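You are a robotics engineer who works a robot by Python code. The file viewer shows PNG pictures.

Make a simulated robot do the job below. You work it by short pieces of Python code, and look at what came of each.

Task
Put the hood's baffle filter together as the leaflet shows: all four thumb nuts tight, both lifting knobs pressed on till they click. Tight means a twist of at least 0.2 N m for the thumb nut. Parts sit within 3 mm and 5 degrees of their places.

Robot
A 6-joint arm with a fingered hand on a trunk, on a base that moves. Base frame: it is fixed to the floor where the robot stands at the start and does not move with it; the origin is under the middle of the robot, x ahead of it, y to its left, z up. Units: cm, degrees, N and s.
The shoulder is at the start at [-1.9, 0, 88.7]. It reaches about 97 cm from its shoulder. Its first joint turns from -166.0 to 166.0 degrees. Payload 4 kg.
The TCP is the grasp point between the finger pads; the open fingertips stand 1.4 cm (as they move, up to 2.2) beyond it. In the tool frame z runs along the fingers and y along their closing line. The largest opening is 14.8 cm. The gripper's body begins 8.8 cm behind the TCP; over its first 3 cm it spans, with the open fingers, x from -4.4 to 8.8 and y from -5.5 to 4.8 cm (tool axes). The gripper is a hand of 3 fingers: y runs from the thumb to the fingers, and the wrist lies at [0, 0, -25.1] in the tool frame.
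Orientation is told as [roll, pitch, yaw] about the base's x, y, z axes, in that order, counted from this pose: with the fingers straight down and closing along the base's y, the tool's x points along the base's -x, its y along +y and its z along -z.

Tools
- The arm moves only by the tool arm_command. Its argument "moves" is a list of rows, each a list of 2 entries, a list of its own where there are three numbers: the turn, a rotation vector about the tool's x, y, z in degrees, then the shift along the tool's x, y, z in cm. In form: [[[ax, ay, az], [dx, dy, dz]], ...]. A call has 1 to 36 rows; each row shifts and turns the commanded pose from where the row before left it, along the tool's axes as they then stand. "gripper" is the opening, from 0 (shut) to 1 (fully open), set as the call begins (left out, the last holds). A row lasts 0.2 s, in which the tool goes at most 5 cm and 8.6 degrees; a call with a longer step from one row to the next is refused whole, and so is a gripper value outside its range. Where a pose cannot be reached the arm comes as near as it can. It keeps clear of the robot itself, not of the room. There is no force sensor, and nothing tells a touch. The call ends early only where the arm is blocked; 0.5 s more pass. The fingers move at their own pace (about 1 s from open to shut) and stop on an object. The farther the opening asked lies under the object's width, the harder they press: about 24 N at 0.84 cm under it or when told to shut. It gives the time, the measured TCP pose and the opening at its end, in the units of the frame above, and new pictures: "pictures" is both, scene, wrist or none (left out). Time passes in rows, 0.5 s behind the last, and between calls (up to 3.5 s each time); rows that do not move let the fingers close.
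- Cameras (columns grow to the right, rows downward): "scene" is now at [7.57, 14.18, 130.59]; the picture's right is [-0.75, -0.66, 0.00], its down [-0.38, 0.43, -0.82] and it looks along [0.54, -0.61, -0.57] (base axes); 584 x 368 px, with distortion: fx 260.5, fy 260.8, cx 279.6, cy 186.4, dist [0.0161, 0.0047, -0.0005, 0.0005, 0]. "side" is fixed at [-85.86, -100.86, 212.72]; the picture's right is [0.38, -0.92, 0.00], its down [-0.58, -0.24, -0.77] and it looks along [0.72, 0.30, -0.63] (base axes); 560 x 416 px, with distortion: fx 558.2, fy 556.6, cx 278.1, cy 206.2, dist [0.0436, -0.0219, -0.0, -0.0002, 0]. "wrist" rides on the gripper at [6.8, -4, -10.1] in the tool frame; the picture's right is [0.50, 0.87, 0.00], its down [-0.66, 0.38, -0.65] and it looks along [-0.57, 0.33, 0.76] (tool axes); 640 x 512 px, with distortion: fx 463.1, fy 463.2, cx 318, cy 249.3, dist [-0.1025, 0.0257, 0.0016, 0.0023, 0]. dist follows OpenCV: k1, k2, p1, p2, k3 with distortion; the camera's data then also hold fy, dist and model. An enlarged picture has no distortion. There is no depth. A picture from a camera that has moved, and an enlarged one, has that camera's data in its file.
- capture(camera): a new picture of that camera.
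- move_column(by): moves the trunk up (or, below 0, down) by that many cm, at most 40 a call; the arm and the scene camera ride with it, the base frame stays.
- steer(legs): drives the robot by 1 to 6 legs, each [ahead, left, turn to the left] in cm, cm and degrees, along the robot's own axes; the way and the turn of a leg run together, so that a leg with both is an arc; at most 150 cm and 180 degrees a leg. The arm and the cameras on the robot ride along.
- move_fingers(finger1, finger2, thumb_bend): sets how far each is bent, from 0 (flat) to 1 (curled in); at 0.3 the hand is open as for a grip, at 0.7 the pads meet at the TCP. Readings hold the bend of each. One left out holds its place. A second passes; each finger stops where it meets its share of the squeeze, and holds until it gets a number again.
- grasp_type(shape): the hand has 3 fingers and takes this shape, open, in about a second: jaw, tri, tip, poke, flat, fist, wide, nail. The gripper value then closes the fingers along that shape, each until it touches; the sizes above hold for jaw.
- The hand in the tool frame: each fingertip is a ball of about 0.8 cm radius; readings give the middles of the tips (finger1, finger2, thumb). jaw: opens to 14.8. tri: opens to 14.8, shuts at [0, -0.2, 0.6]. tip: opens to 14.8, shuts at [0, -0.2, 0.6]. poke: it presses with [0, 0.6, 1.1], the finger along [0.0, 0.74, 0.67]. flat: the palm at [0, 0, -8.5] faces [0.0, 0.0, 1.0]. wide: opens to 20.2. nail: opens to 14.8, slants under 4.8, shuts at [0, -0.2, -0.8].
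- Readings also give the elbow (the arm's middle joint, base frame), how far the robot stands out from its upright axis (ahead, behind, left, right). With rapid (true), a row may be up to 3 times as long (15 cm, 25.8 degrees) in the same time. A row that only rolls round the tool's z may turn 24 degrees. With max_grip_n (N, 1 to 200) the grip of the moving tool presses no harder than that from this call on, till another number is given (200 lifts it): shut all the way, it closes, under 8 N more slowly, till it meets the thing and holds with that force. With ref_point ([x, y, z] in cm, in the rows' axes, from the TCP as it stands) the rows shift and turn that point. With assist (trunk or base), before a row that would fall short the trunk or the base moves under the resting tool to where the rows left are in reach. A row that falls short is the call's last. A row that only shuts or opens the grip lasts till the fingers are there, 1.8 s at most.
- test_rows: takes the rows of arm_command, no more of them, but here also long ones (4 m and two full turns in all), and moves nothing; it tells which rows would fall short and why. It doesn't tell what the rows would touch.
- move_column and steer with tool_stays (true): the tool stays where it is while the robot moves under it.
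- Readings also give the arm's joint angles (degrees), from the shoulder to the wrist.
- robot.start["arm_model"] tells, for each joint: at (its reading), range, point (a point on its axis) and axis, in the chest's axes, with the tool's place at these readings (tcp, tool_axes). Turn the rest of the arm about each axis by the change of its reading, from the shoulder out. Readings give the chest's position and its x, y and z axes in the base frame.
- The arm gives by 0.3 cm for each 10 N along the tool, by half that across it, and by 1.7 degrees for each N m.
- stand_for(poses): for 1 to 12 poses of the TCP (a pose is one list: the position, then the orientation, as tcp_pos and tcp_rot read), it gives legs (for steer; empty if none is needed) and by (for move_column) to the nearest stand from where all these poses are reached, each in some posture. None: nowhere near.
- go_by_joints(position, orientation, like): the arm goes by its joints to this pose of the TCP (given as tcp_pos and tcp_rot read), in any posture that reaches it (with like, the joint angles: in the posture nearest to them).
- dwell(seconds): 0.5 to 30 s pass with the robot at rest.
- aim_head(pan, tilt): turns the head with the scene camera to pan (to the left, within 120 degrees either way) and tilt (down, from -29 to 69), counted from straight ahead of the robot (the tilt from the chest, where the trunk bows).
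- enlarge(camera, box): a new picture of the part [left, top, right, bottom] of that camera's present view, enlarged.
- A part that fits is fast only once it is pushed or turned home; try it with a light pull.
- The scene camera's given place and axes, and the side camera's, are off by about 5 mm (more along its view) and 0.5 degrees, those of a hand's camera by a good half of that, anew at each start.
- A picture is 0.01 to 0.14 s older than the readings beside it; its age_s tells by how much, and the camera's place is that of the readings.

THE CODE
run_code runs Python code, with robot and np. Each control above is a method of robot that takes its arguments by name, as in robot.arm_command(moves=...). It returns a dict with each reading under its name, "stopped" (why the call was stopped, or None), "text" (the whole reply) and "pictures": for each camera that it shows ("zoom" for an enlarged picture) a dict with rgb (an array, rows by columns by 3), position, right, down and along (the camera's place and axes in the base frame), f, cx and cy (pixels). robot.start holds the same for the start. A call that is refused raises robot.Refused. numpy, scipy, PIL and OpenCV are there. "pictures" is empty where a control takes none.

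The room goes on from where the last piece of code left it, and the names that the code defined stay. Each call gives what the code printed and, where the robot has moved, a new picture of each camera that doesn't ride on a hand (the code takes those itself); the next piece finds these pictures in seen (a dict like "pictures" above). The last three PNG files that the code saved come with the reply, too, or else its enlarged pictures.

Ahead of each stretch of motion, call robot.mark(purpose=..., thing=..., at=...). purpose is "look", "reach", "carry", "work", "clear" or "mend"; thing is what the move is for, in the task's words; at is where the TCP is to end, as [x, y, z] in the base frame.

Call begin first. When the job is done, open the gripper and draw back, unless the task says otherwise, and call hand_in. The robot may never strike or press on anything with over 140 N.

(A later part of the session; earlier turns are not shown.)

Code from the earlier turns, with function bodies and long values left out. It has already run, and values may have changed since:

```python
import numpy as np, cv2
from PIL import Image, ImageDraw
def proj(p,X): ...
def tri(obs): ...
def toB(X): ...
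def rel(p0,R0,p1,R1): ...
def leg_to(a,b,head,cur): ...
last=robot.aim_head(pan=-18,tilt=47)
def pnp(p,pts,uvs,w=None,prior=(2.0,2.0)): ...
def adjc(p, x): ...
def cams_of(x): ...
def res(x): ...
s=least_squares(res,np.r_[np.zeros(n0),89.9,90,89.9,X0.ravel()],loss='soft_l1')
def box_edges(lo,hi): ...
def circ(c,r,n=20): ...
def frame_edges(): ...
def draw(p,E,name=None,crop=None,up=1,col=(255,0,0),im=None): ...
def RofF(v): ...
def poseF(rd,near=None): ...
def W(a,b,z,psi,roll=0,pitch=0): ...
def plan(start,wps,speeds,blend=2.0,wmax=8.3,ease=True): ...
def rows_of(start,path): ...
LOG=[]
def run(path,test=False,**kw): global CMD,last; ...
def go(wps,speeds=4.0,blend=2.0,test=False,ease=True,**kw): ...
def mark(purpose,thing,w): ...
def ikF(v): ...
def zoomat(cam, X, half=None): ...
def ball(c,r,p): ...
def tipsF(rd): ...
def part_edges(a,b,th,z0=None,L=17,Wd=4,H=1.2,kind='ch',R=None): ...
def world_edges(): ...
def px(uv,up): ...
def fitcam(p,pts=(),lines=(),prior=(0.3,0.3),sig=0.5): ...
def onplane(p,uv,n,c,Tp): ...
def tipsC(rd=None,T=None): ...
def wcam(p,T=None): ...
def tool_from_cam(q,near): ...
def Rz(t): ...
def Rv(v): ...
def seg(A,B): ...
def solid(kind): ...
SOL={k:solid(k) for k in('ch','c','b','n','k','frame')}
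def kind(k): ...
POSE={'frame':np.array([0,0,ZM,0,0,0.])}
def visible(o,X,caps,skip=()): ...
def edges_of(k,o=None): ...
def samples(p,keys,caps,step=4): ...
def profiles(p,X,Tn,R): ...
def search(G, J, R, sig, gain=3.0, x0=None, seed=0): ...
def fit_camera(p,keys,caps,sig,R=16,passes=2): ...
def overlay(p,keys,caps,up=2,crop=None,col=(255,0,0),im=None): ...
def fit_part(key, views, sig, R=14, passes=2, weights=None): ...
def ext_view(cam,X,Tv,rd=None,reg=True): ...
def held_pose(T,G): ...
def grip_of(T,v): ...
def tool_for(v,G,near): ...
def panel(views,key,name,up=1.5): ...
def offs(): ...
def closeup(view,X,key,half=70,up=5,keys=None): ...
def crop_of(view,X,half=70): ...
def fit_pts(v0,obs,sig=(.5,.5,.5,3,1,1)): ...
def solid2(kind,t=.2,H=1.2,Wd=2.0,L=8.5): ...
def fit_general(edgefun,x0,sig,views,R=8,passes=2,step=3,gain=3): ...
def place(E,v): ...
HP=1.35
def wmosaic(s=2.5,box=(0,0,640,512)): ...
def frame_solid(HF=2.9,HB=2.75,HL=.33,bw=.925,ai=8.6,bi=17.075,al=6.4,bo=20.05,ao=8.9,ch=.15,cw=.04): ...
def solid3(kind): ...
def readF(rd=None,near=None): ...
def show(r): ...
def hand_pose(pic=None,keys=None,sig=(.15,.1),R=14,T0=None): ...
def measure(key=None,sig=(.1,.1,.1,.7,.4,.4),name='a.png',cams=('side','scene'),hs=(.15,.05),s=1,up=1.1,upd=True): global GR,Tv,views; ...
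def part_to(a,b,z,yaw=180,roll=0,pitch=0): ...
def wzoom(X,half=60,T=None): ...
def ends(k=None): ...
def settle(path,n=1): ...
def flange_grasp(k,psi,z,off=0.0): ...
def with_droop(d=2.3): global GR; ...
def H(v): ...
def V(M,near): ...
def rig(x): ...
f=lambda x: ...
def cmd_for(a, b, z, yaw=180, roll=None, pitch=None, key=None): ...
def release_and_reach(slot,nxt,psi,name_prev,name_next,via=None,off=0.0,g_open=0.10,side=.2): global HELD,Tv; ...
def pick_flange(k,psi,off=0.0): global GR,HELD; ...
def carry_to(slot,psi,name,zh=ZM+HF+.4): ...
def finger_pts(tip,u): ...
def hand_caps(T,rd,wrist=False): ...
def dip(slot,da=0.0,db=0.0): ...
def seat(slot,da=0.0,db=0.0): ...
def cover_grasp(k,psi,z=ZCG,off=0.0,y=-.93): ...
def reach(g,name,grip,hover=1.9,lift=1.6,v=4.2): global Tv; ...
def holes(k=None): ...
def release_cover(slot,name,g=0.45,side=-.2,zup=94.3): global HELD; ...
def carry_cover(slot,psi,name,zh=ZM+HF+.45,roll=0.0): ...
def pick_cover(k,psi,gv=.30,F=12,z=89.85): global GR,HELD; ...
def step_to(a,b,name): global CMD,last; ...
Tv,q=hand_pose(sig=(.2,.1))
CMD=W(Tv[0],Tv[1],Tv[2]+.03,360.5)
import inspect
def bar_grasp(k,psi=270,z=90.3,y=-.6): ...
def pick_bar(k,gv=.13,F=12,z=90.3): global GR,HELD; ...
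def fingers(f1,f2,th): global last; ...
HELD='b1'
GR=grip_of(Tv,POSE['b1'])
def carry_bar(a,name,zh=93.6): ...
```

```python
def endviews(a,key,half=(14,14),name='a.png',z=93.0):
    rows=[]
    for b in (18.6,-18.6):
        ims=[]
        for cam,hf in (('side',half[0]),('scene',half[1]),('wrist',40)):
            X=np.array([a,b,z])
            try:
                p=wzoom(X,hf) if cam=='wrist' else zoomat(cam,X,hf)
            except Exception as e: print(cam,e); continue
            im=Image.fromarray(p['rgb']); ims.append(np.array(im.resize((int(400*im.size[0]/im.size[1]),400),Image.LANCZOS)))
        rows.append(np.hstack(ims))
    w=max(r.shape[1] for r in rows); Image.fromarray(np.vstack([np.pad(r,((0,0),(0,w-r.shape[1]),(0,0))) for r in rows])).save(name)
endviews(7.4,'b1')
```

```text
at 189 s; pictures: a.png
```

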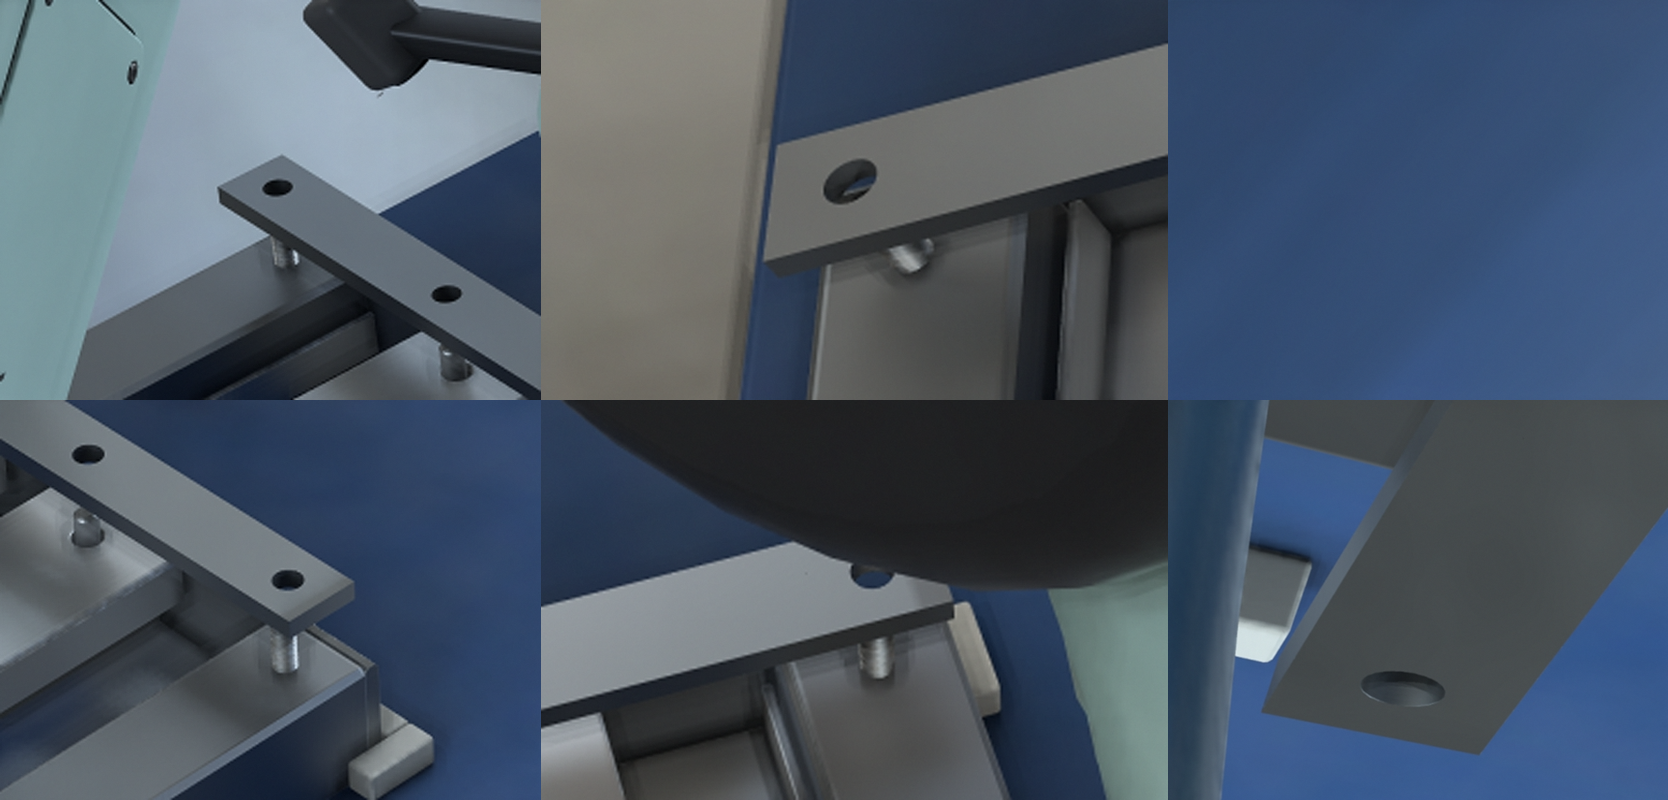

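```python
def endcams(a,z=92.8,half=14):
    out={}
    for b in (18.6,-18.6):
        for cam in ('side','scene'):
            out[b,cam]=zoomat(cam,np.array([a,b,z]),half)
    return out
def drawaxis(a,EC,zt,name='a.png',H_=480):
    rows=[]
    for b in (18.6,-18.6):
        ims=[]
        for cam in ('side','scene'):
            p=EC[b,cam]; s=H_/p['rgb'].shape[0]
            im=np.array(Image.fromarray(p['rgb']).resize((int(p['rgb'].shape[1]*s),H_),Image.LANCZOS))
            t=np.linspace(0,2*np.pi,25)
            for z,r,col in ((91.28,.3,(255,255,0)),(zt,.39,(255,0,0))):
                X=np.c_[a+r*np.cos(t),b+r*np.sin(t),z+0*t]
                for u in (proj(p,toB(X))+.5)*s-.5: cv2.circle(im,(int(u[0]*16),int(u[1]*16)),14,col,-1,cv2.LINE_AA,4)
            ims.append(im)
        rows.append(np.hstack(ims))
    Image.fromarray(np.vstack(rows)).save(name)
EC=endcams(7.4); print({k:v['rgb'].shape for k,v in EC.items()}); drawaxis(7.4,EC,93.72)
```

```text
{(18.6, 'side'): (414, 560, 3), (18.6, 'scene'): (372, 584, 3), (-18.6, 'side'): (414, 560, 3), (-18.6, 'scene'): (372, 584, 3)}
at 189 s; pictures: a.png
```

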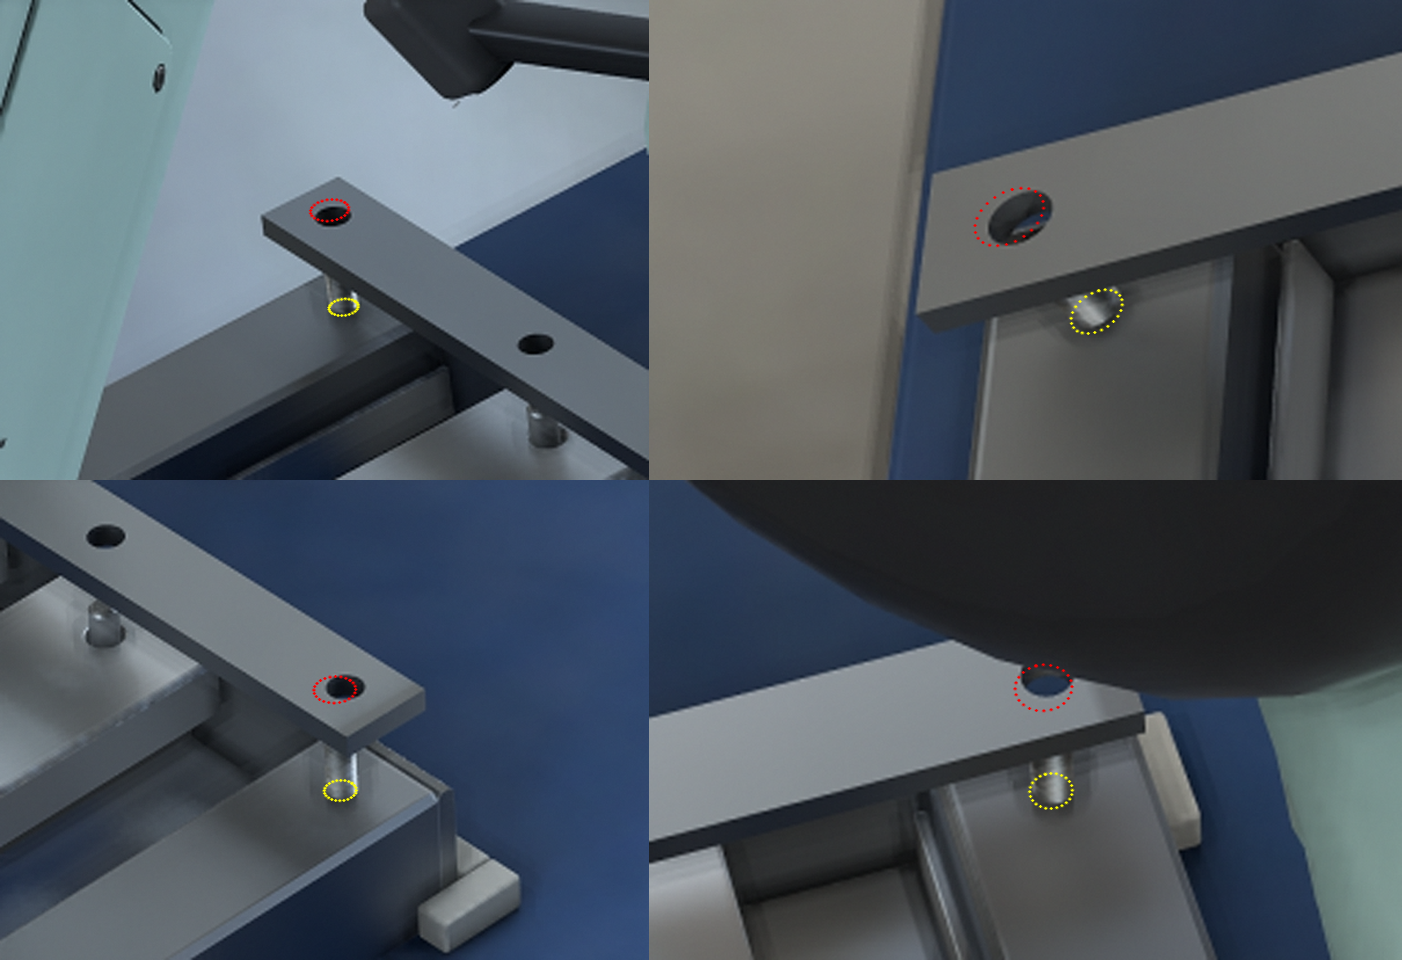

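```python
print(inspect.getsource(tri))
def holefit(p,X,r=.35,show=None):
    # centre of a bar hole in picture p: fit the ellipse's shift by edge contrast
    g=cv2.GaussianBlur(p['rgb'].astype(float).mean(2),(0,0),1.0); t=np.linspace(0,2*np.pi,72,endpoint=False)
    from scipy.ndimage import map_coordinates as mc
    c=proj(p,toB(X))[0]; E=proj(p,toB(np.c_[X[0]+r*np.cos(t),X[1]+r*np.sin(t),X[2]+0*t]))-c
    best=None
    n=E/np.linalg.norm(E,axis=1)[:,None]
    for dx in np.arange(-22,22.1,.5):
        for dy in np.arange(-22,22.1,.5):
            P=c+[dx,dy]+E; o=P+1.6*n; i=P-1.6*n
            d=mc(g,o.T[::-1],order=1)-mc(g,i.T[::-1],order=1); s=np.clip(d,-5,14).mean()
            if best is None or s>best[0]: best=(s,dx,dy)
    return c+best[1:],best[0]
def endholes(a,EC,z):
    out=[]
    for b in (18.6,-18.6):
        obs=[]
        for cam in ('side','scene'):
            u,s=holefit(EC[b,cam],np.array([a,b,z])); obs.append((EC[b,cam],u)); print(b,cam,u.round(1),round(s,1))
        from scipy.optimize import least_squares
        r=least_squares(lambda X:np.concatenate([proj(p,toB(X))[0]-u for p,u in obs]),[a,b,z]); print('  ->',r.x.round(3),r.fun.round(1)); out.append(r.x)
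    return out
eh=endholes(7.4,EC,93.75)
```

```text
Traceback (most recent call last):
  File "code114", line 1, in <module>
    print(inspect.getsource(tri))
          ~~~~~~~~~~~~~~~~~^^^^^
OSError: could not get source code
at 189 s; pictures: none, as the robot has not moved
```

```python
from scipy.ndimage import map_coordinates as mc
from scipy.optimize import least_squares
def holefit(p,X,r=.35,rng=22):
    g=cv2.GaussianBlur(p['rgb'].astype(float).mean(2),(0,0),1.0); t=np.linspace(0,2*np.pi,72,endpoint=False)
    c=proj(p,toB(X))[0]; E=proj(p,toB(np.c_[X[0]+r*np.cos(t),X[1]+r*np.sin(t),X[2]+0*t]))-c
    best=None; n=E/np.linalg.norm(E,axis=1)[:,None]
    for dx in np.arange(-rng,rng+.1,.5):
        for dy in np.arange(-rng,rng+.1,.5):
            P=c+[dx,dy]+E; o=P+1.6*n; i=P-1.6*n
            d=mc(g,o.T[::-1],order=1)-mc(g,i.T[::-1],order=1); s=np.clip(d,-5,14).mean()
            if best is None or s>best[0]: best=(s,dx,dy)
    return c+best[1:],best[0]
def endholes(a,EC,z,bs=(18.6,-18.6)):
    out=[]
    for b in bs:
        obs=[]
        for cam in ('side','scene'):
            u,s=holefit(EC[b,cam],np.array([a,b,z])); obs.append((EC[b,cam],u)); print(b,cam,(u*480/EC[b,cam]['rgb'].shape[0]).round(1),round(s,1))
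        r=least_squares(lambda X:np.concatenate([proj(p,toB(X))[0]-u for p,u in obs]),[a,b,z]); print('  ->',r.x.round(3),r.fun.round(1)); out.append(r.x)
    return out
eh=endholes(7.4,EC,93.75)
```

```text
18.6 side [330.  215.5] 14.0
18.6 scene [369.6 217.6] 14.0
  -> [ 7.368 18.507 93.664] [ 0.8 -0.9  0.1  0.8]
-18.6 side [342.3 206.2] 14.0
-18.6 scene [395.1 198.1] 8.0
  -> [  7.545 -18.656  93.728] [-0.3  0.4 -0.1 -0.4]
at 189 s; pictures: none, as the robot has not moved
```

```python
def holefit(p,X,r=.35,rng=20):
    g=cv2.GaussianBlur(p['rgb'].astype(float).mean(2),(0,0),1.0); t=np.linspace(0,2*np.pi,72,endpoint=False)
    c=proj(p,toB(X))[0]; E=proj(p,toB(np.c_[X[0]+r*np.cos(t),X[1]+r*np.sin(t),X[2]+0*t]))-c
    n=E/np.linalg.norm(E,axis=1)[:,None]; d1=np.arange(-rng,rng+.1,.4); D=np.stack(np.meshgrid(d1,d1),-1).reshape(-1,1,2)
    P=c+D+E; f=lambda Q:mc(g,Q.reshape(-1,2).T[::-1],order=1).reshape(len(D),-1)
    d=f(P+1.2*n)-f(P-1.2*n); s=(np.sign(d)*np.sqrt(abs(d))).mean(1); k=s.argmax()
    return c+D[k,0],s[k]
eh=endholes(7.4,EC,93.75)
s=SOL['b1']; print(type(s)); 
print({k:(type(v),getattr(v,'shape',None),len(v) if hasattr(v,'__len__') else None) for k,v in s.items()} if isinstance(s,dict) else [ (type(x),getattr(x,'shape',None)) for x in s])
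print(s if len(str(s))<2500 else str(s)[:2500])
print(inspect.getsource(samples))
```

```text
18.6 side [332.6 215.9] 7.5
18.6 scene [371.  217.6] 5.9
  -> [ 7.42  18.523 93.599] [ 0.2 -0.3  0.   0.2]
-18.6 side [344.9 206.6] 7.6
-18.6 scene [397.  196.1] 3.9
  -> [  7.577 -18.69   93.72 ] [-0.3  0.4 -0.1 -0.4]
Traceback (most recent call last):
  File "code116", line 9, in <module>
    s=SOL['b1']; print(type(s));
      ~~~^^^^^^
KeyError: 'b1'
at 189 s; pictures: none, as the robot has not moved
```

```python
def fixp(p):
    p=np.array(p,float).copy()
    if abs(p[2]-.3)<1e-6: p[2]=.4
    for h in (-18.6,-12,-6,0,6,12,18.6):
        d=p[:2]-[h,0]
        if abs(np.linalg.norm(d)-.375)<1e-3: p[:2]=np.array([h,0])+d*.35/.375
    return p
sb=SOL['b']; SOL['b']=([([-19.7,-1,0],[19.7,1,.4])],[(fixp(A_),fixp(B_)) for A_,B_ in sb[1]])+tuple(sb[2:])
POSE['b2'][2]=89.5
def holes(k=None):
    k=k or HELD; v=POSE[k]; R=Rv(v)
    xs=(-7.4,7.4) if k[0]=='c' else (18.6,0,-18.6); h=HP if k[0]=='c' else .4
    print('   holes',[(R@[x,0,h]+v[:3]).round(2) for x in xs])
def setbar(key,eh):
    L,R_=eh; d=L-R_; v=POSE[key].copy(); v[:3]=(L+R_)/2-[0,0,.4]; v[5]=np.degrees(np.arctan2(d[1],d[0])); v[4]=-np.degrees(np.arcsin(d[2]/np.linalg.norm(d))); POSE[key]=v; print('   bar',v.round(2)); return v
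setbar('b1',eh); GR=grip_of(Tv,POSE['b1'])
c=cmd_for(7.4,0,POSE['b1'][2]+.03,yaw=90,pitch=0); print((c-CMD).round(2))
run([c,c],pictures='wrist')
EC=endcams(7.4); eh=endholes(7.4,EC,93.7); setbar('b1',eh); drawaxis(7.4,EC,(eh[0][2]+eh[1][2])/2)
```

```text
bar [ 7.5  -0.08 93.26  0.61  0.19 90.24]
[-0.1   0.08  0.03 -0.    0.19 -0.24]
t 190.0 read [  7.5   -0.23  93.97  -0.1   -0.1  269.57] err [ 0.04 -0.18 -0.11 -0.1  -0.29  0.17] w 2.15 stop None q7 32.8
   tips [[1.96, 1.22, 0.65], [-1.95, 1.32, 0.67], [0.0, -1.72, 0.72]] bend [0.61, 0.61, 0.66]
18.6 side [335.2 215.2] 7.5
18.6 scene [369.  214.1] 5.9
  -> [ 7.526 18.584 93.537] [ 0.3 -0.3  0.   0.3]
-18.6 side [334.3 212.3] 7.6
-18.6 scene [377.9 210.2] 4.6
  -> [  7.355 -18.646  93.694] [-0.1  0.1 -0.  -0.1]
   bar [ 7.44 -0.03 93.22  0.61  0.24 89.74]
at 190 s; pictures: scene, side, a.png
```

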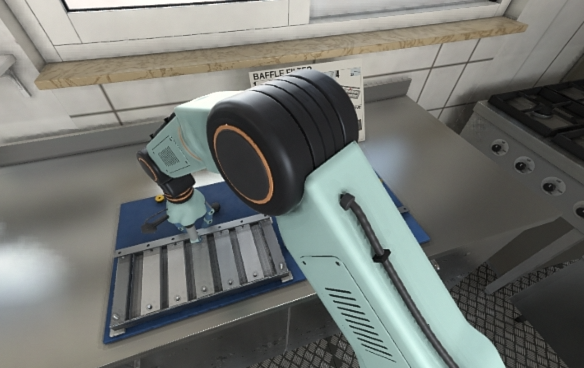

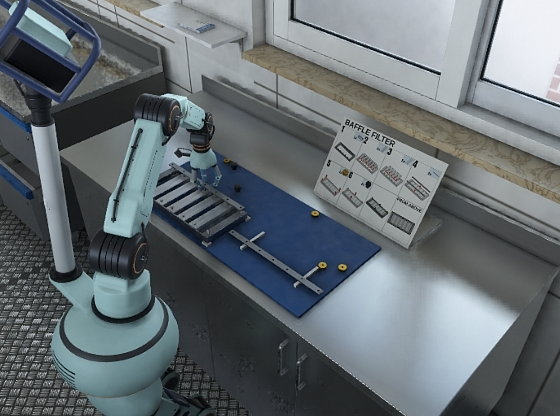

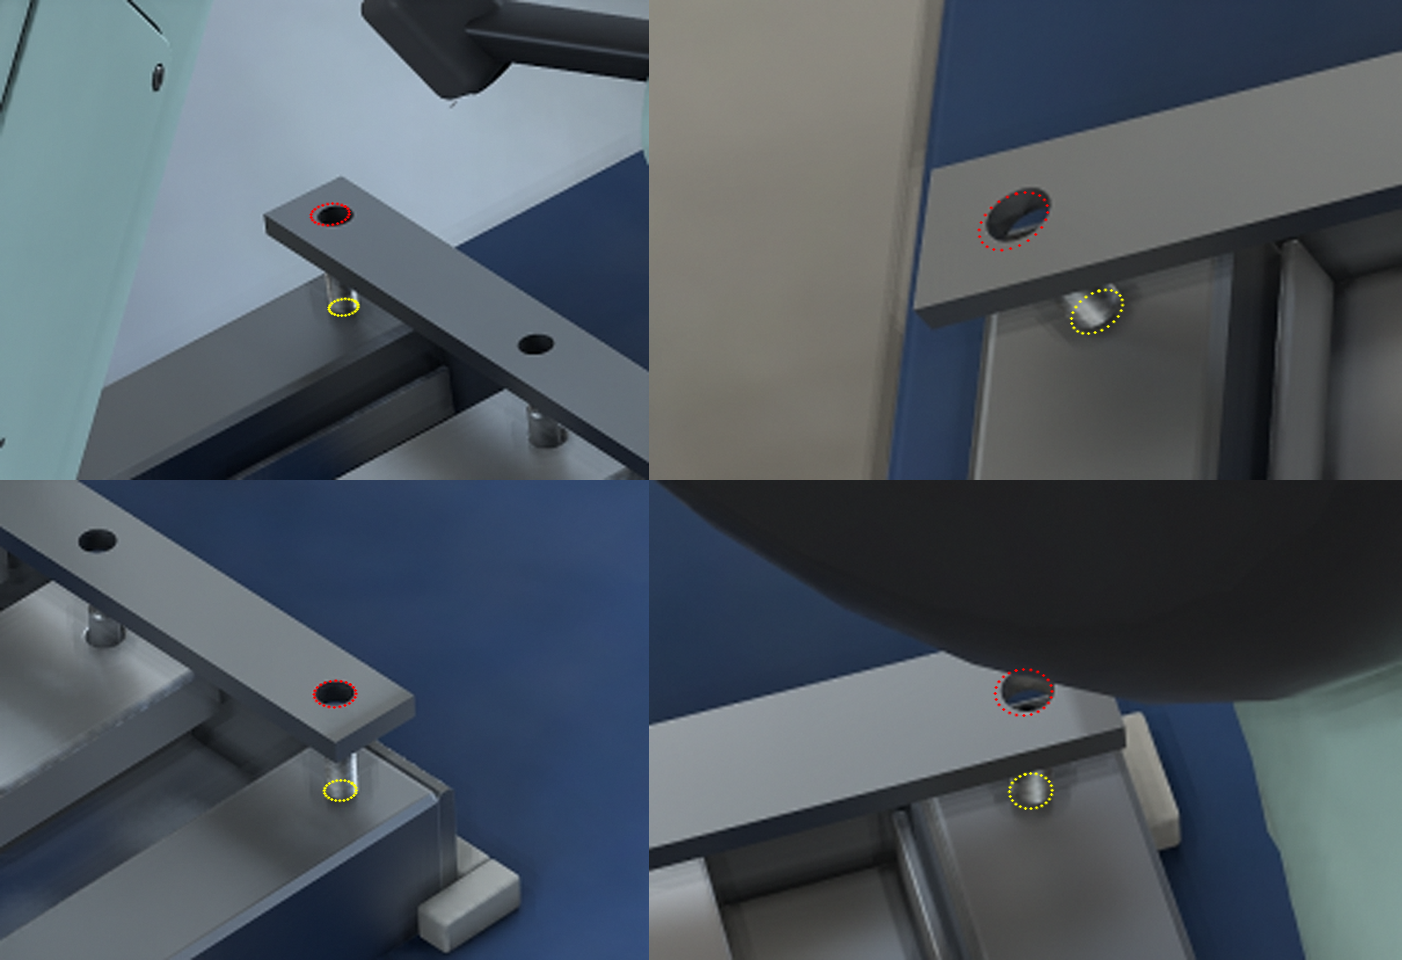

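```python
c=CMD+[-.04,.03,0,0,0,.1]
run([c-[0,0,.1,0,0,0],c-[0,0,.35,0,0,0],c-[0,0,.6,0,0,0]],pictures='wrist')
EC=endcams(7.4); eh=endholes(7.4,EC,93.15); setbar('b1',eh); drawaxis(7.4,EC,(eh[0][2]+eh[1][2])/2)
```

```text
t 190.9 read [  7.52  -0.02  93.44  -0.1   -0.1  269.67] err [ 0.1   0.   -0.04 -0.1  -0.29  0.17] w 2.15 stop None q7 32.9
   tips [[1.98, 1.28, 0.64], [-1.95, 1.32, 0.67], [0.0, -1.72, 0.72]] bend [0.61, 0.61, 0.66]
18.6 side [334.2 226.5] 5.7
18.6 scene [373.8 232.1] 4.0
  -> [ 7.489 18.66  93.211] [-0.5  0.6 -0.1 -0.5]
-18.6 side [335.6 228.2] 6.1
-18.6 scene [370.3 230.5] 2.6
  -> [  7.441 -18.535  93.175] [-0.7  0.9 -0.2 -0.9]
   bar [ 7.47  0.06 92.79  0.61 -0.06 89.93]
at 191 s; pictures: scene, side, a.png
```

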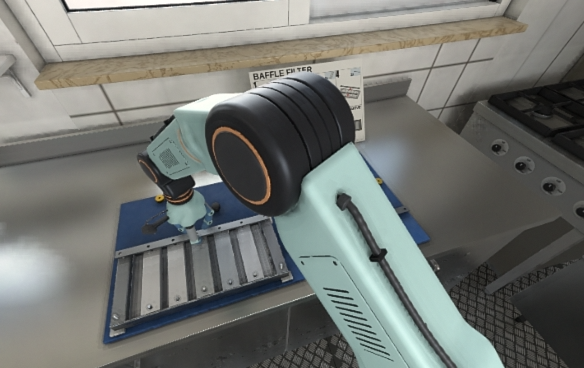

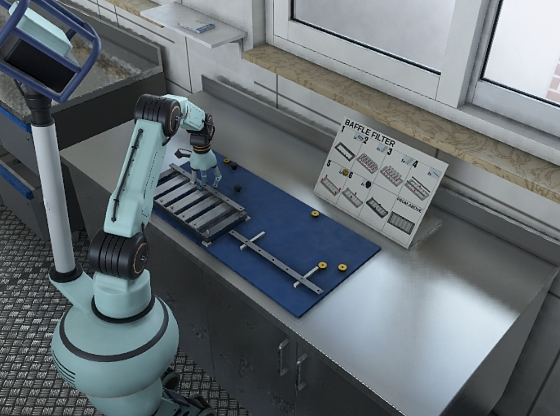

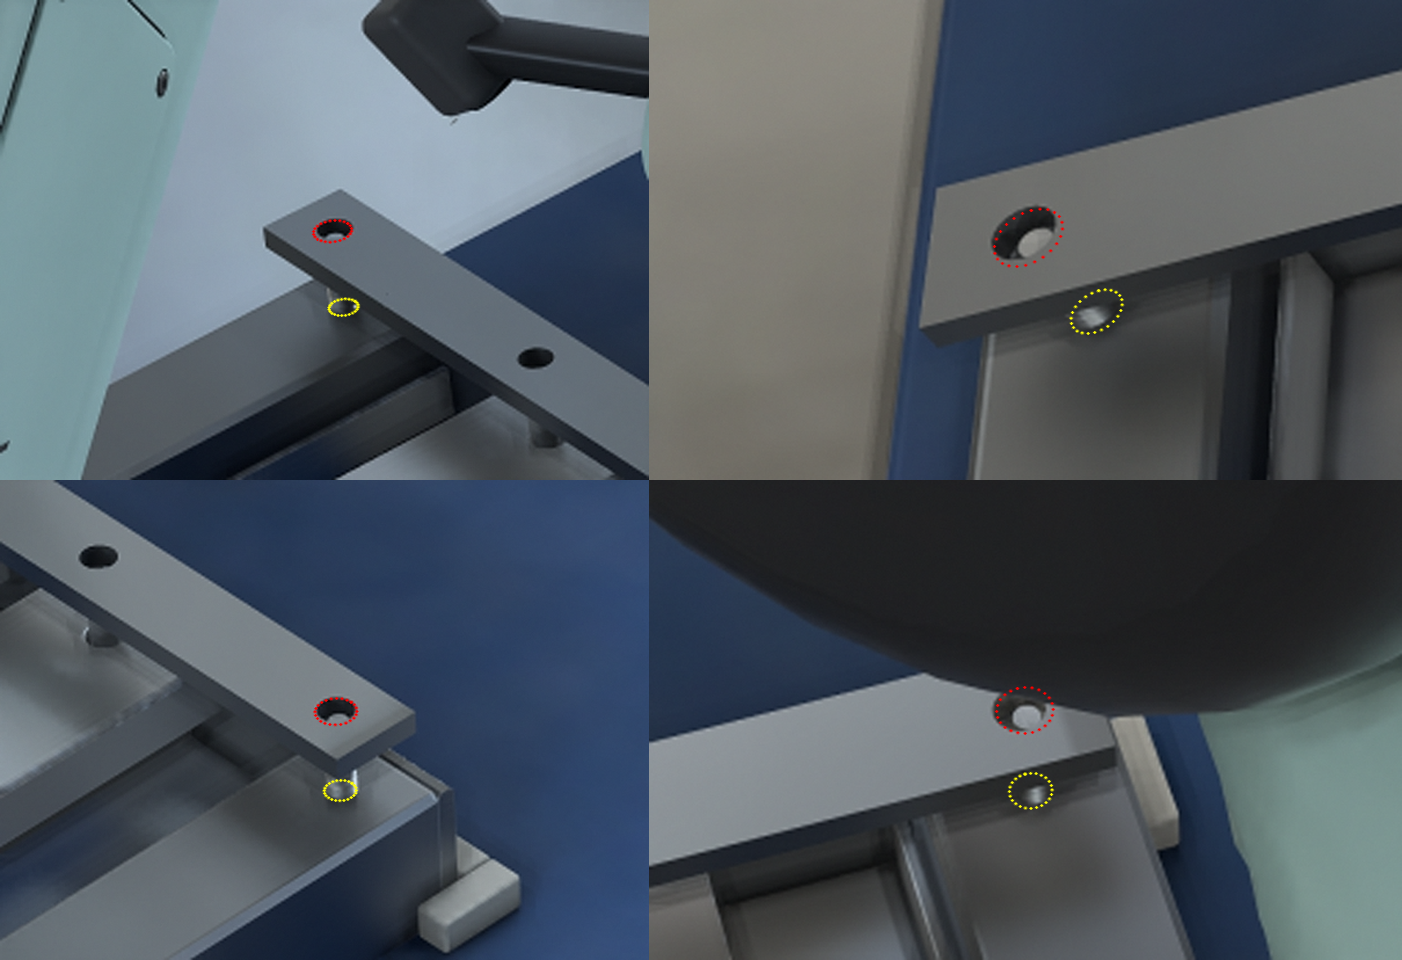

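```python
c=CMD+[-.06,-.07,0,0,0,0]
run([c-[0,0,.2,0,0,0],c-[0,0,.45,0,0,0],c-[0,0,.65,0,0,0]],pictures='wrist')
POSE['b1'][:3]=[7.4,0,92.2]; GR=grip_of(readF(),POSE['b1'])
measure(s=1,sig=(.1,.1,.2,1.5,.5,.2),up=.9); holes()
```

```text
t 191.8 read [  7.42  -0.03  92.81  -0.1   -0.2  269.67] err [ 0.06  0.07 -0.02 -0.1  -0.39  0.17] w 2.12 stop None q7 33.1
   tips [[1.98, 1.28, 0.64], [-1.95, 1.32, 0.67], [0.0, -1.72, 0.72]] bend [0.61, 0.61, 0.66]
   vision [  7.54   0.01  92.78  -0.08  -0.2  269.67] -cmd [ 0.18  0.11 -0.05 -0.07 -0.39  0.17] -read [ 0.12  0.04 -0.03  0.02 -0.   -0.  ] 0.51 283
   rigid [ 7.52  0.04 92.17  0.59 -0.05 89.92]
    side shift px [-0.5  0.4] 0.64 1247
    scene shift px [0.6 0.7] 0.552 530
   part b1 [ 7.42  0.06 92.18 -0.31  0.13 89.98] 0.648 [487, 296]
   part b1 [ 7.32  0.02 92.3   0.11  0.02 90.01] 0.519 [710, 488, 296]
   grip [ 0.01 -0.23  0.48]
   holes [array([ 7.31, 18.62, 92.69]), array([ 7.32,  0.02, 92.7 ]), array([  7.32, -18.58,  92.71])]
at 192 s; pictures: scene, side, a.png
```

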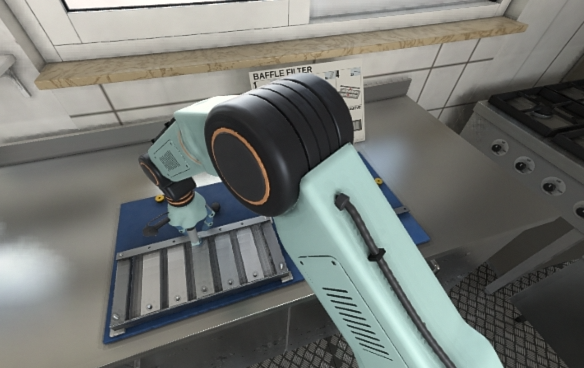

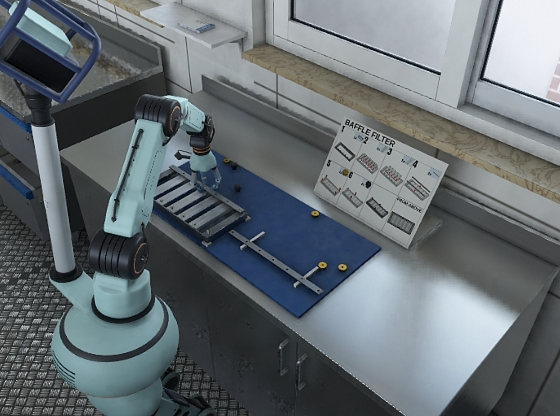

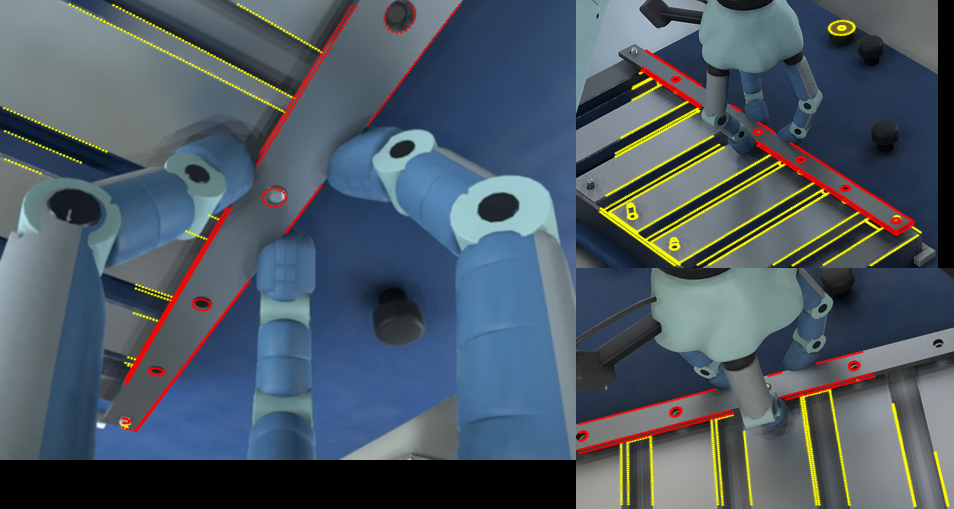

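```python
def release_bar(a,name,g=.32,zup=95.0):
    global HELD
    mark('clear',name,W(CMD[0],CMD[1],zup,CMD[5]))
    p0=CMD.copy(); POSE[HELD]=np.array([a,0,91.28,0,0,90.]); HELD=None
    up=W(p0[0],p0[1],zup,CMD[5])
    run(np.vstack([[p0,p0+[0,0,.15,0,0,0],p0+[0,0,.9,0,0,0]],plan(p0+[0,0,.9,0,0,0],[up],1.3,ease=False)]),gripper=g,pictures='wrist')
run([CMD-[0,0,.2,0,0,0]])
release_bar(7.4,'first bar')
measure('b1',s=1,sig=(.1,.1,.3,1.5,.7,.2),up=.9); holes('b1')
EC=endcams(7.4,z=92); drawaxis(7.4,EC,91.68,name='b.png')
```

```text
t 192.3 read [  7.47  -0.06  92.93  -0.1   -0.1  269.67] err [ 0.11  0.03  0.3  -0.1  -0.29  0.17] w 2.11 stop None q7 33.1
   tips [[2.0, 1.4, 0.6], [-2.08, 1.37, 0.69], [0.0, -1.72, 0.72]] bend [0.61, 0.61, 0.66]
t 193.6 read [  7.51   0.04  95.    -0.1   -0.1  269.57] err [ 0.15  0.13  0.   -0.1  -0.1   0.07] w 4.75 stop None q7 32.9
   tips [[2.65, 1.58, 0.64], [-2.65, 1.53, 0.58], [0.05, -3.17, 0.64]] bend [0.57, 0.57, 0.57]
   vision [  7.52   0.01  94.88  -0.1   -0.15 269.64] -cmd [ 0.16  0.1  -0.12 -0.1  -0.15  0.14] -read [ 0.01 -0.03 -0.12  0.   -0.05  0.07] 0.544 772
    side shift px [ 1.2 -0.4] 0.576 1937
    scene shift px [-0.5 -1.9] 0.558 1063
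   part b1 [ 7.38  0.05 91.41 -3.14 -0.2  90.17] 0.591 [528, 342]
   part b1 [ 7.38  0.05 91.4  -3.12  0.01 89.98] 0.525 [726, 531, 342]
   holes [array([ 7.37, 18.65, 91.8 ]), array([ 7.36,  0.05, 91.8 ]), array([  7.36, -18.55,  91.8 ])]
at 194 s; pictures: scene, side, a.png, b.png
```

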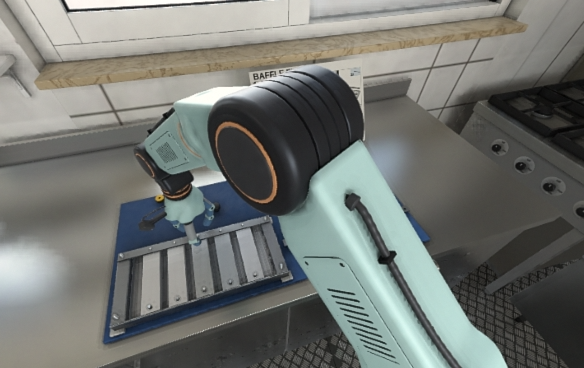

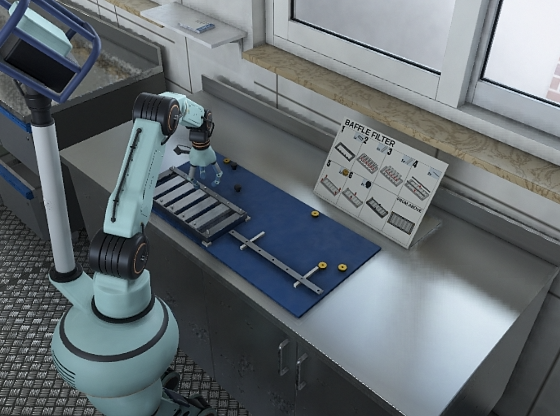

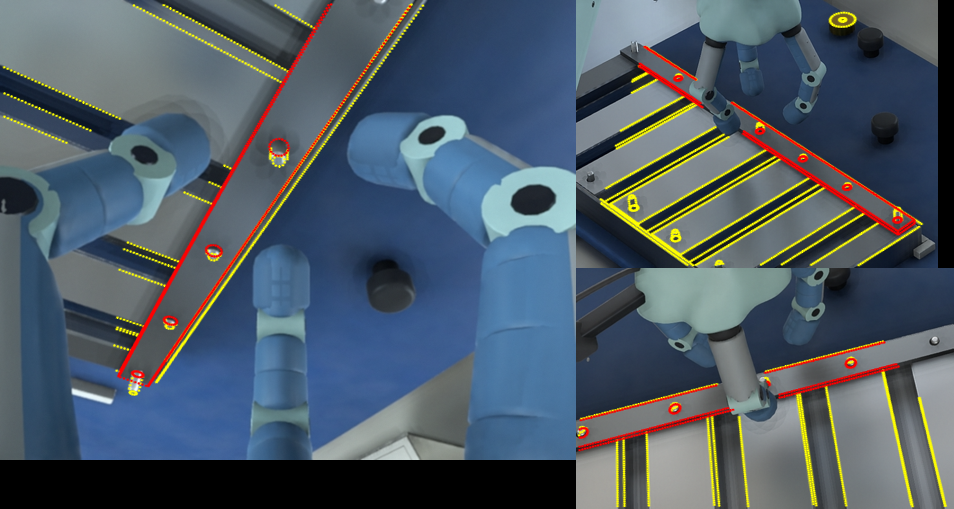

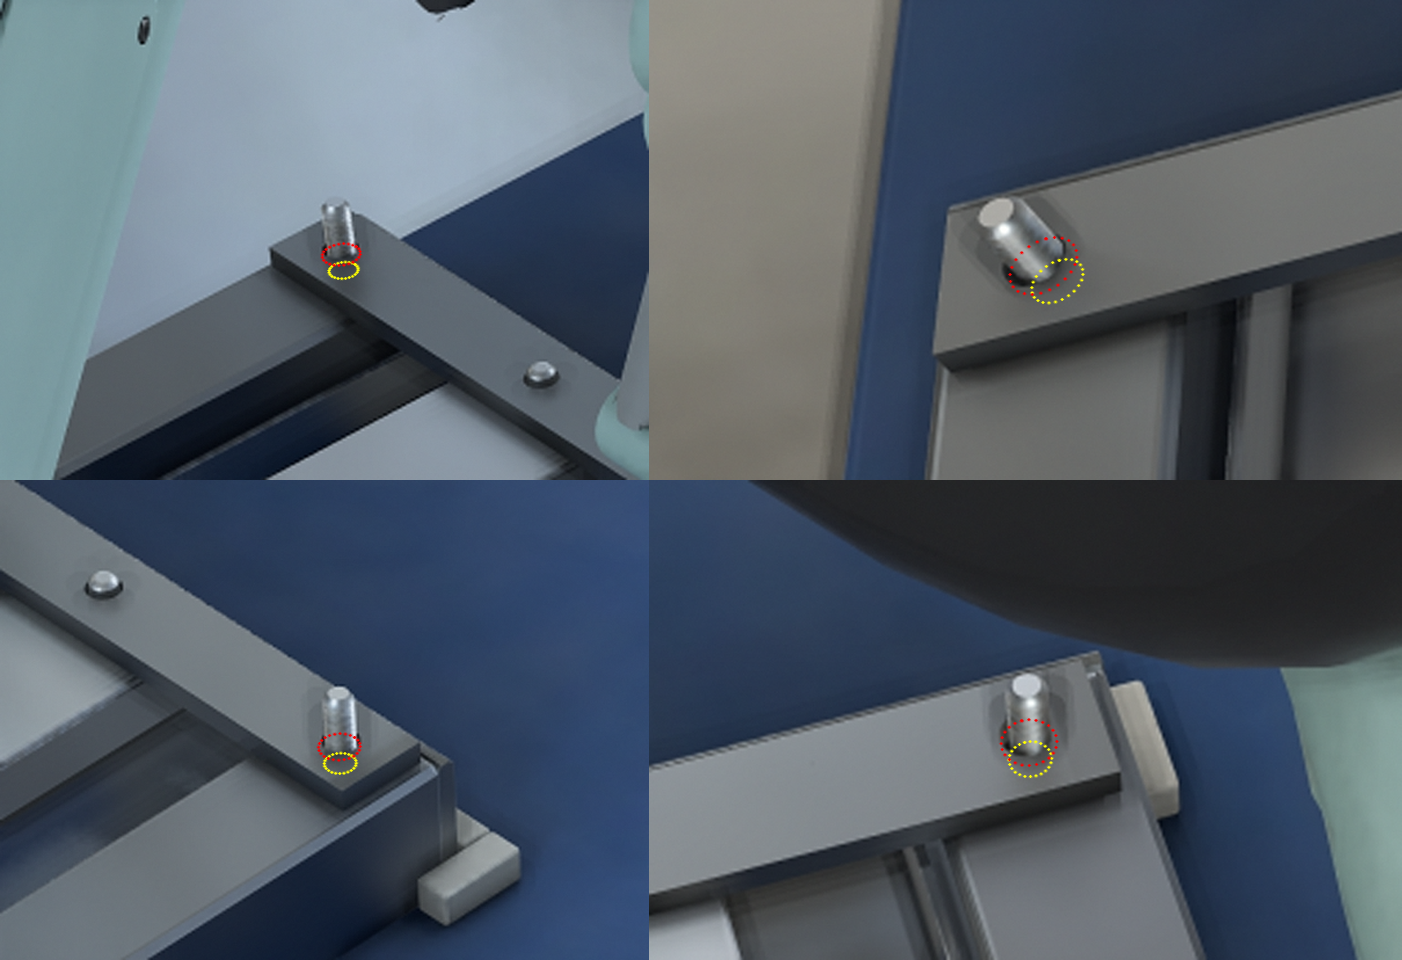

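```python
POSE['b1']=np.array([7.4,0.02,91.32,0,0,90.])
g=bar_grasp('b2',z=90.05,y=-.55); print(g)
reach(g,'second bar',0.338,hover=1.9,lift=1.0)
old=POSE['b2'].copy()
```

```text
[  0.36096036 -41.28610593  90.05         0.           0.         270.        ]
t 196.8 read [  0.41 -41.35  92.01  -0.3   -0.3  270.17] err [ 0.05 -0.06  0.06 -0.3  -0.3   0.17] w 4.96 stop None q7 -20.4
   tips [[2.75, 1.61, 0.57], [-2.8, 1.53, 0.57], [0.06, -3.31, 0.6]] bend [0.57, 0.57, 0.56]
   vision [  0.47 -41.39  91.97  -0.34  -0.37 270.3 ] -cmd [ 0.1  -0.1   0.02 -0.34 -0.37  0.3 ] -read [ 0.06 -0.03 -0.04 -0.04 -0.07  0.13] 0.468 759
at 197 s; pictures: scene, side, a.png
```

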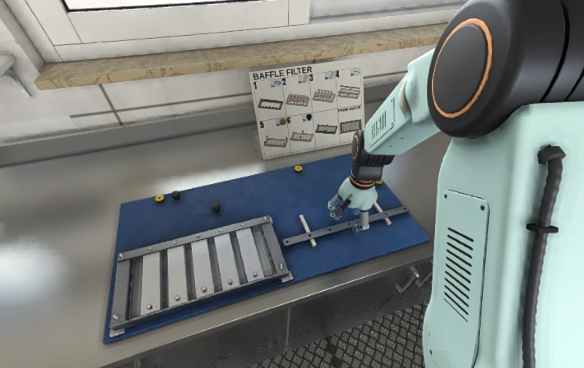

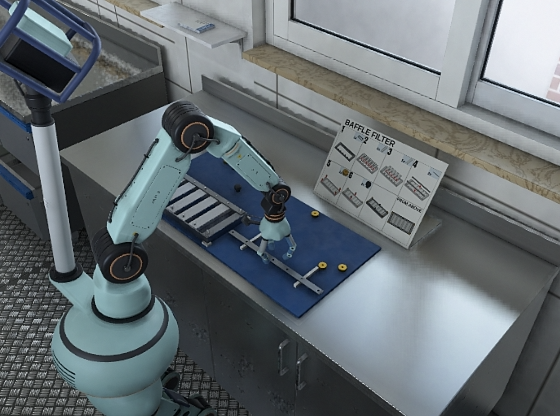

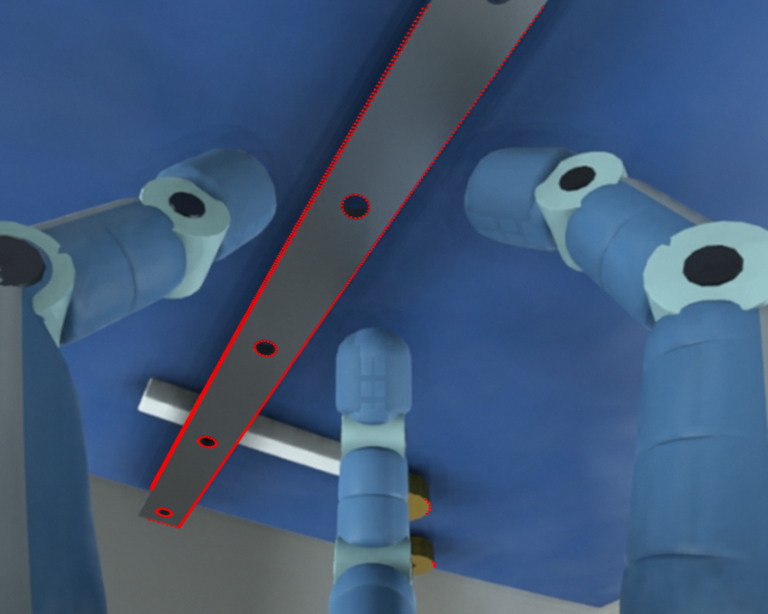

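```python
e=Tv-CMD; e[3:]=0; e[2]=0.0
go([g-e+[0,0,1.2,0,0,0],g-e],[.7,.6],blend=0,ease=False)
fingers(.62,.62,.66)
HELD='b2'; GR=grip_of(g,POSE['b2']+[.3,0,0,0,0,0])
measure(cams=('side',),sig=(.15,.15,.1,2,.3,.4),up=.9); holes()
```

```text
t 198.1 read [  0.46 -41.17  90.19  -0.2   -0.3  270.07] err [ 0.2   0.02  0.14 -0.2  -0.3   0.07] w 4.96 stop None q7 -20.3
   tips [[2.75, 1.61, 0.57], [-2.8, 1.53, 0.57], [0.06, -3.31, 0.6]] bend [0.57, 0.57, 0.56]
t 199.3 read [  0.45 -41.17  90.23  -0.2   -0.3  270.07] err [ 0.19  0.02  0.18 -0.2  -0.3   0.07] w 2.23 stop None q7 -20.3
   tips [[1.98, 1.39, 0.79], [-1.95, 1.41, 0.66], [0.0, -1.69, 0.74]] bend [0.61, 0.61, 0.66]
   vision [  0.45 -41.17  90.23  -0.2   -0.3  270.07] -cmd [ 0.19  0.02  0.18 -0.2  -0.3   0.07] -read [-0.  0. -0. -0.  0.  0.] 0 0
   rigid [  0.19 -41.17  89.68   0.2    0.3   90.05]
    side shift px [0. 0.] 0 0
   part b2 [ -0.05 -41.44  89.62  -0.61  -0.03  89.96] 0.763 [593]
   part b2 [  0.32 -41.09  89.12  -1.09  -0.28  90.14] 0.534 [674, 581]
   grip [ 0.08 -0.12  1.11]
   holes [array([  0.27, -22.49,  89.61]), array([  0.31, -41.09,  89.52]), array([  0.36, -59.69,  89.43])]
at 199 s; pictures: scene, side, a.png
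```

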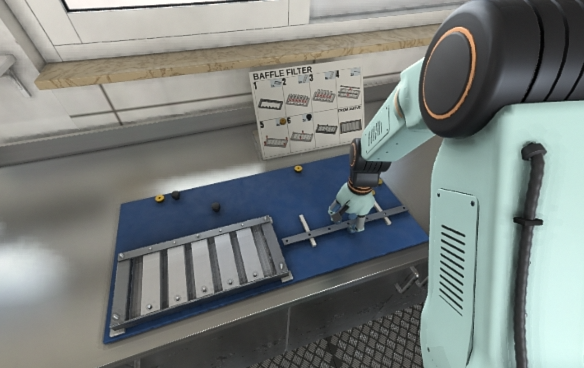

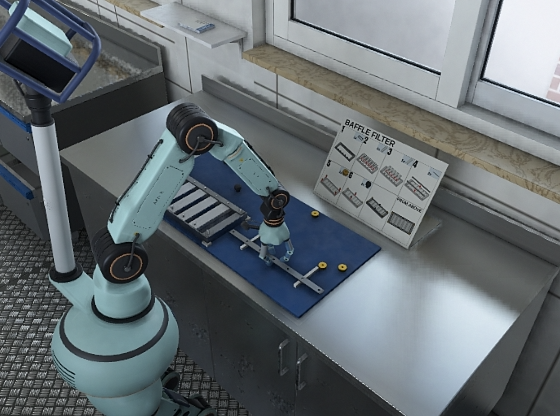

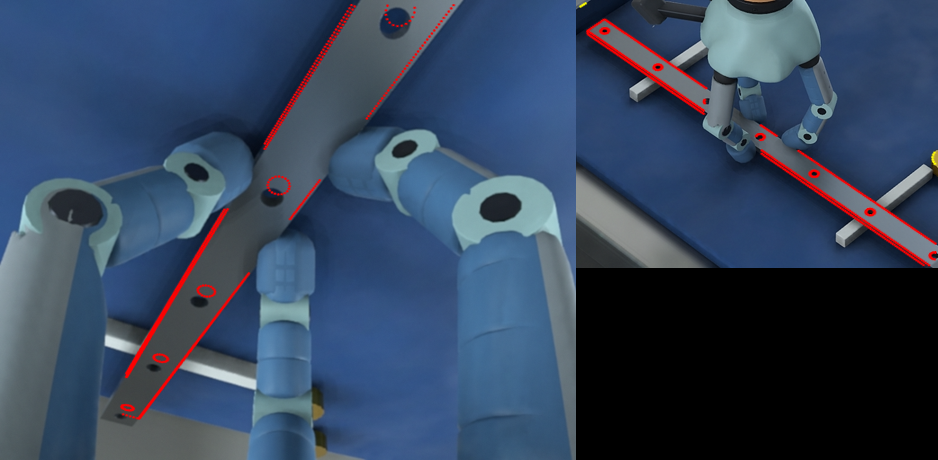

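```python
Tv=readF(); GR=(np.array([-.08,-.22,.5]),grip_of(W(0,0,0,270),np.array([0,0,0,0,0,90.]))[1]); POSE['b2']=held_pose(Tv,GR)
q=wcam(robot.capture(camera='wrist')['pictures']['wrist'],Tv); fit_part('b2',[(q,hand_caps(Tv,last,True))],(.08,.05,.05,.7,.2,.2)); GR=grip_of(Tv,POSE['b2']); print(GR[0])
def carry_bar(a,name,zh=93.5):
    hov=tool_for(np.array([a,0,zh,0,0,90.]),GR,270); hov[3:5]=0; hov[:3]+=[-.1,.05,.15]
    mark('carry',name,hov-[0,0,1.3,0,0,0])
    l0=CMD+[0,0,2.0,0,0,0]; l=CMD.copy(); l[2]=hov[2]+2.0; l[1]+=2.0
    print(hov.round(2))
    run(settle(plan(CMD,[l0,l,hov+[0,0,2.0,0,0,0],hov],[1.0,1.7,3.4,.9],blend=[.8,2.0,1.2,0])),pictures='wrist')
    measure(s=1,sig=(.1,.1,.1,1,.4,.3),up=.9); holes()
carry_bar(-7.4,'second bar')
EC=endcams(-7.4); eh=endholes(-7.4,EC,POSE['b2'][2]+.4); drawaxis(-7.4,EC,(eh[0][2]+eh[1][2])/2,name='b.png')
```

```text
part b2 [  0.19 -41.32  89.61  -0.02  -0.21  89.86] 0.473 [690]
[-0.14967846 -0.25036914  0.61739293]
[ -7.25   0.21  94.27   0.     0.   270.21]
t 203.6 read [ -7.16   0.43  94.28   0.1   -0.1  270.17] err [ 0.09  0.23  0.01  0.1  -0.1  -0.04] w 2.14 stop None q7 45.2
   tips [[1.98, 1.39, 0.79], [-1.92, 1.44, 0.56], [0.02, -1.73, 0.6]] bend [0.61, 0.61, 0.66]
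   vision [ -7.09   0.47  94.27  -0.13  -0.16 269.89] -cmd [ 0.16  0.27  0.01 -0.13 -0.16 -0.32] -read [ 0.07  0.04 -0.01 -0.23 -0.06 -0.28] 0.501 1204
   rigid [-7.34  0.32 93.66 -0.09 -0.35 89.68]
    side shift px [ 0.9 -0.8] 0.594 1339
    scene shift px [0.3 1.8] 0.56 523
   part b2 [-7.03  0.82 93.12  1.41 -0.05 90.12] 0.584 [362, 299]
   part b2 [-7.08  0.71 93.18  2.28  0.13 89.95] 0.419 [691, 362, 301]
   grip [0.24 0.01 1.09]
   holes [array([-7.05, 19.32, 93.54]), array([-7.07,  0.72, 93.58]), array([ -7.08, -17.88,  93.63])]
18.6 side [346.6 190.9] 2.4
18.6 scene [318.6 212.9] 0.8
  -> [-7.035 18.884 93.598] [-10.5   6.9  -0.2  -6.8]
-18.6 side [347.5 237. ] 2.2
-18.6 scene [358.3 206.4] 5.9
  -> [ -6.772 -18.503  92.815] [ 3.8 -3.5  0.4  3.7]
at 204 s; pictures: scene, side, a.png, b.png
```

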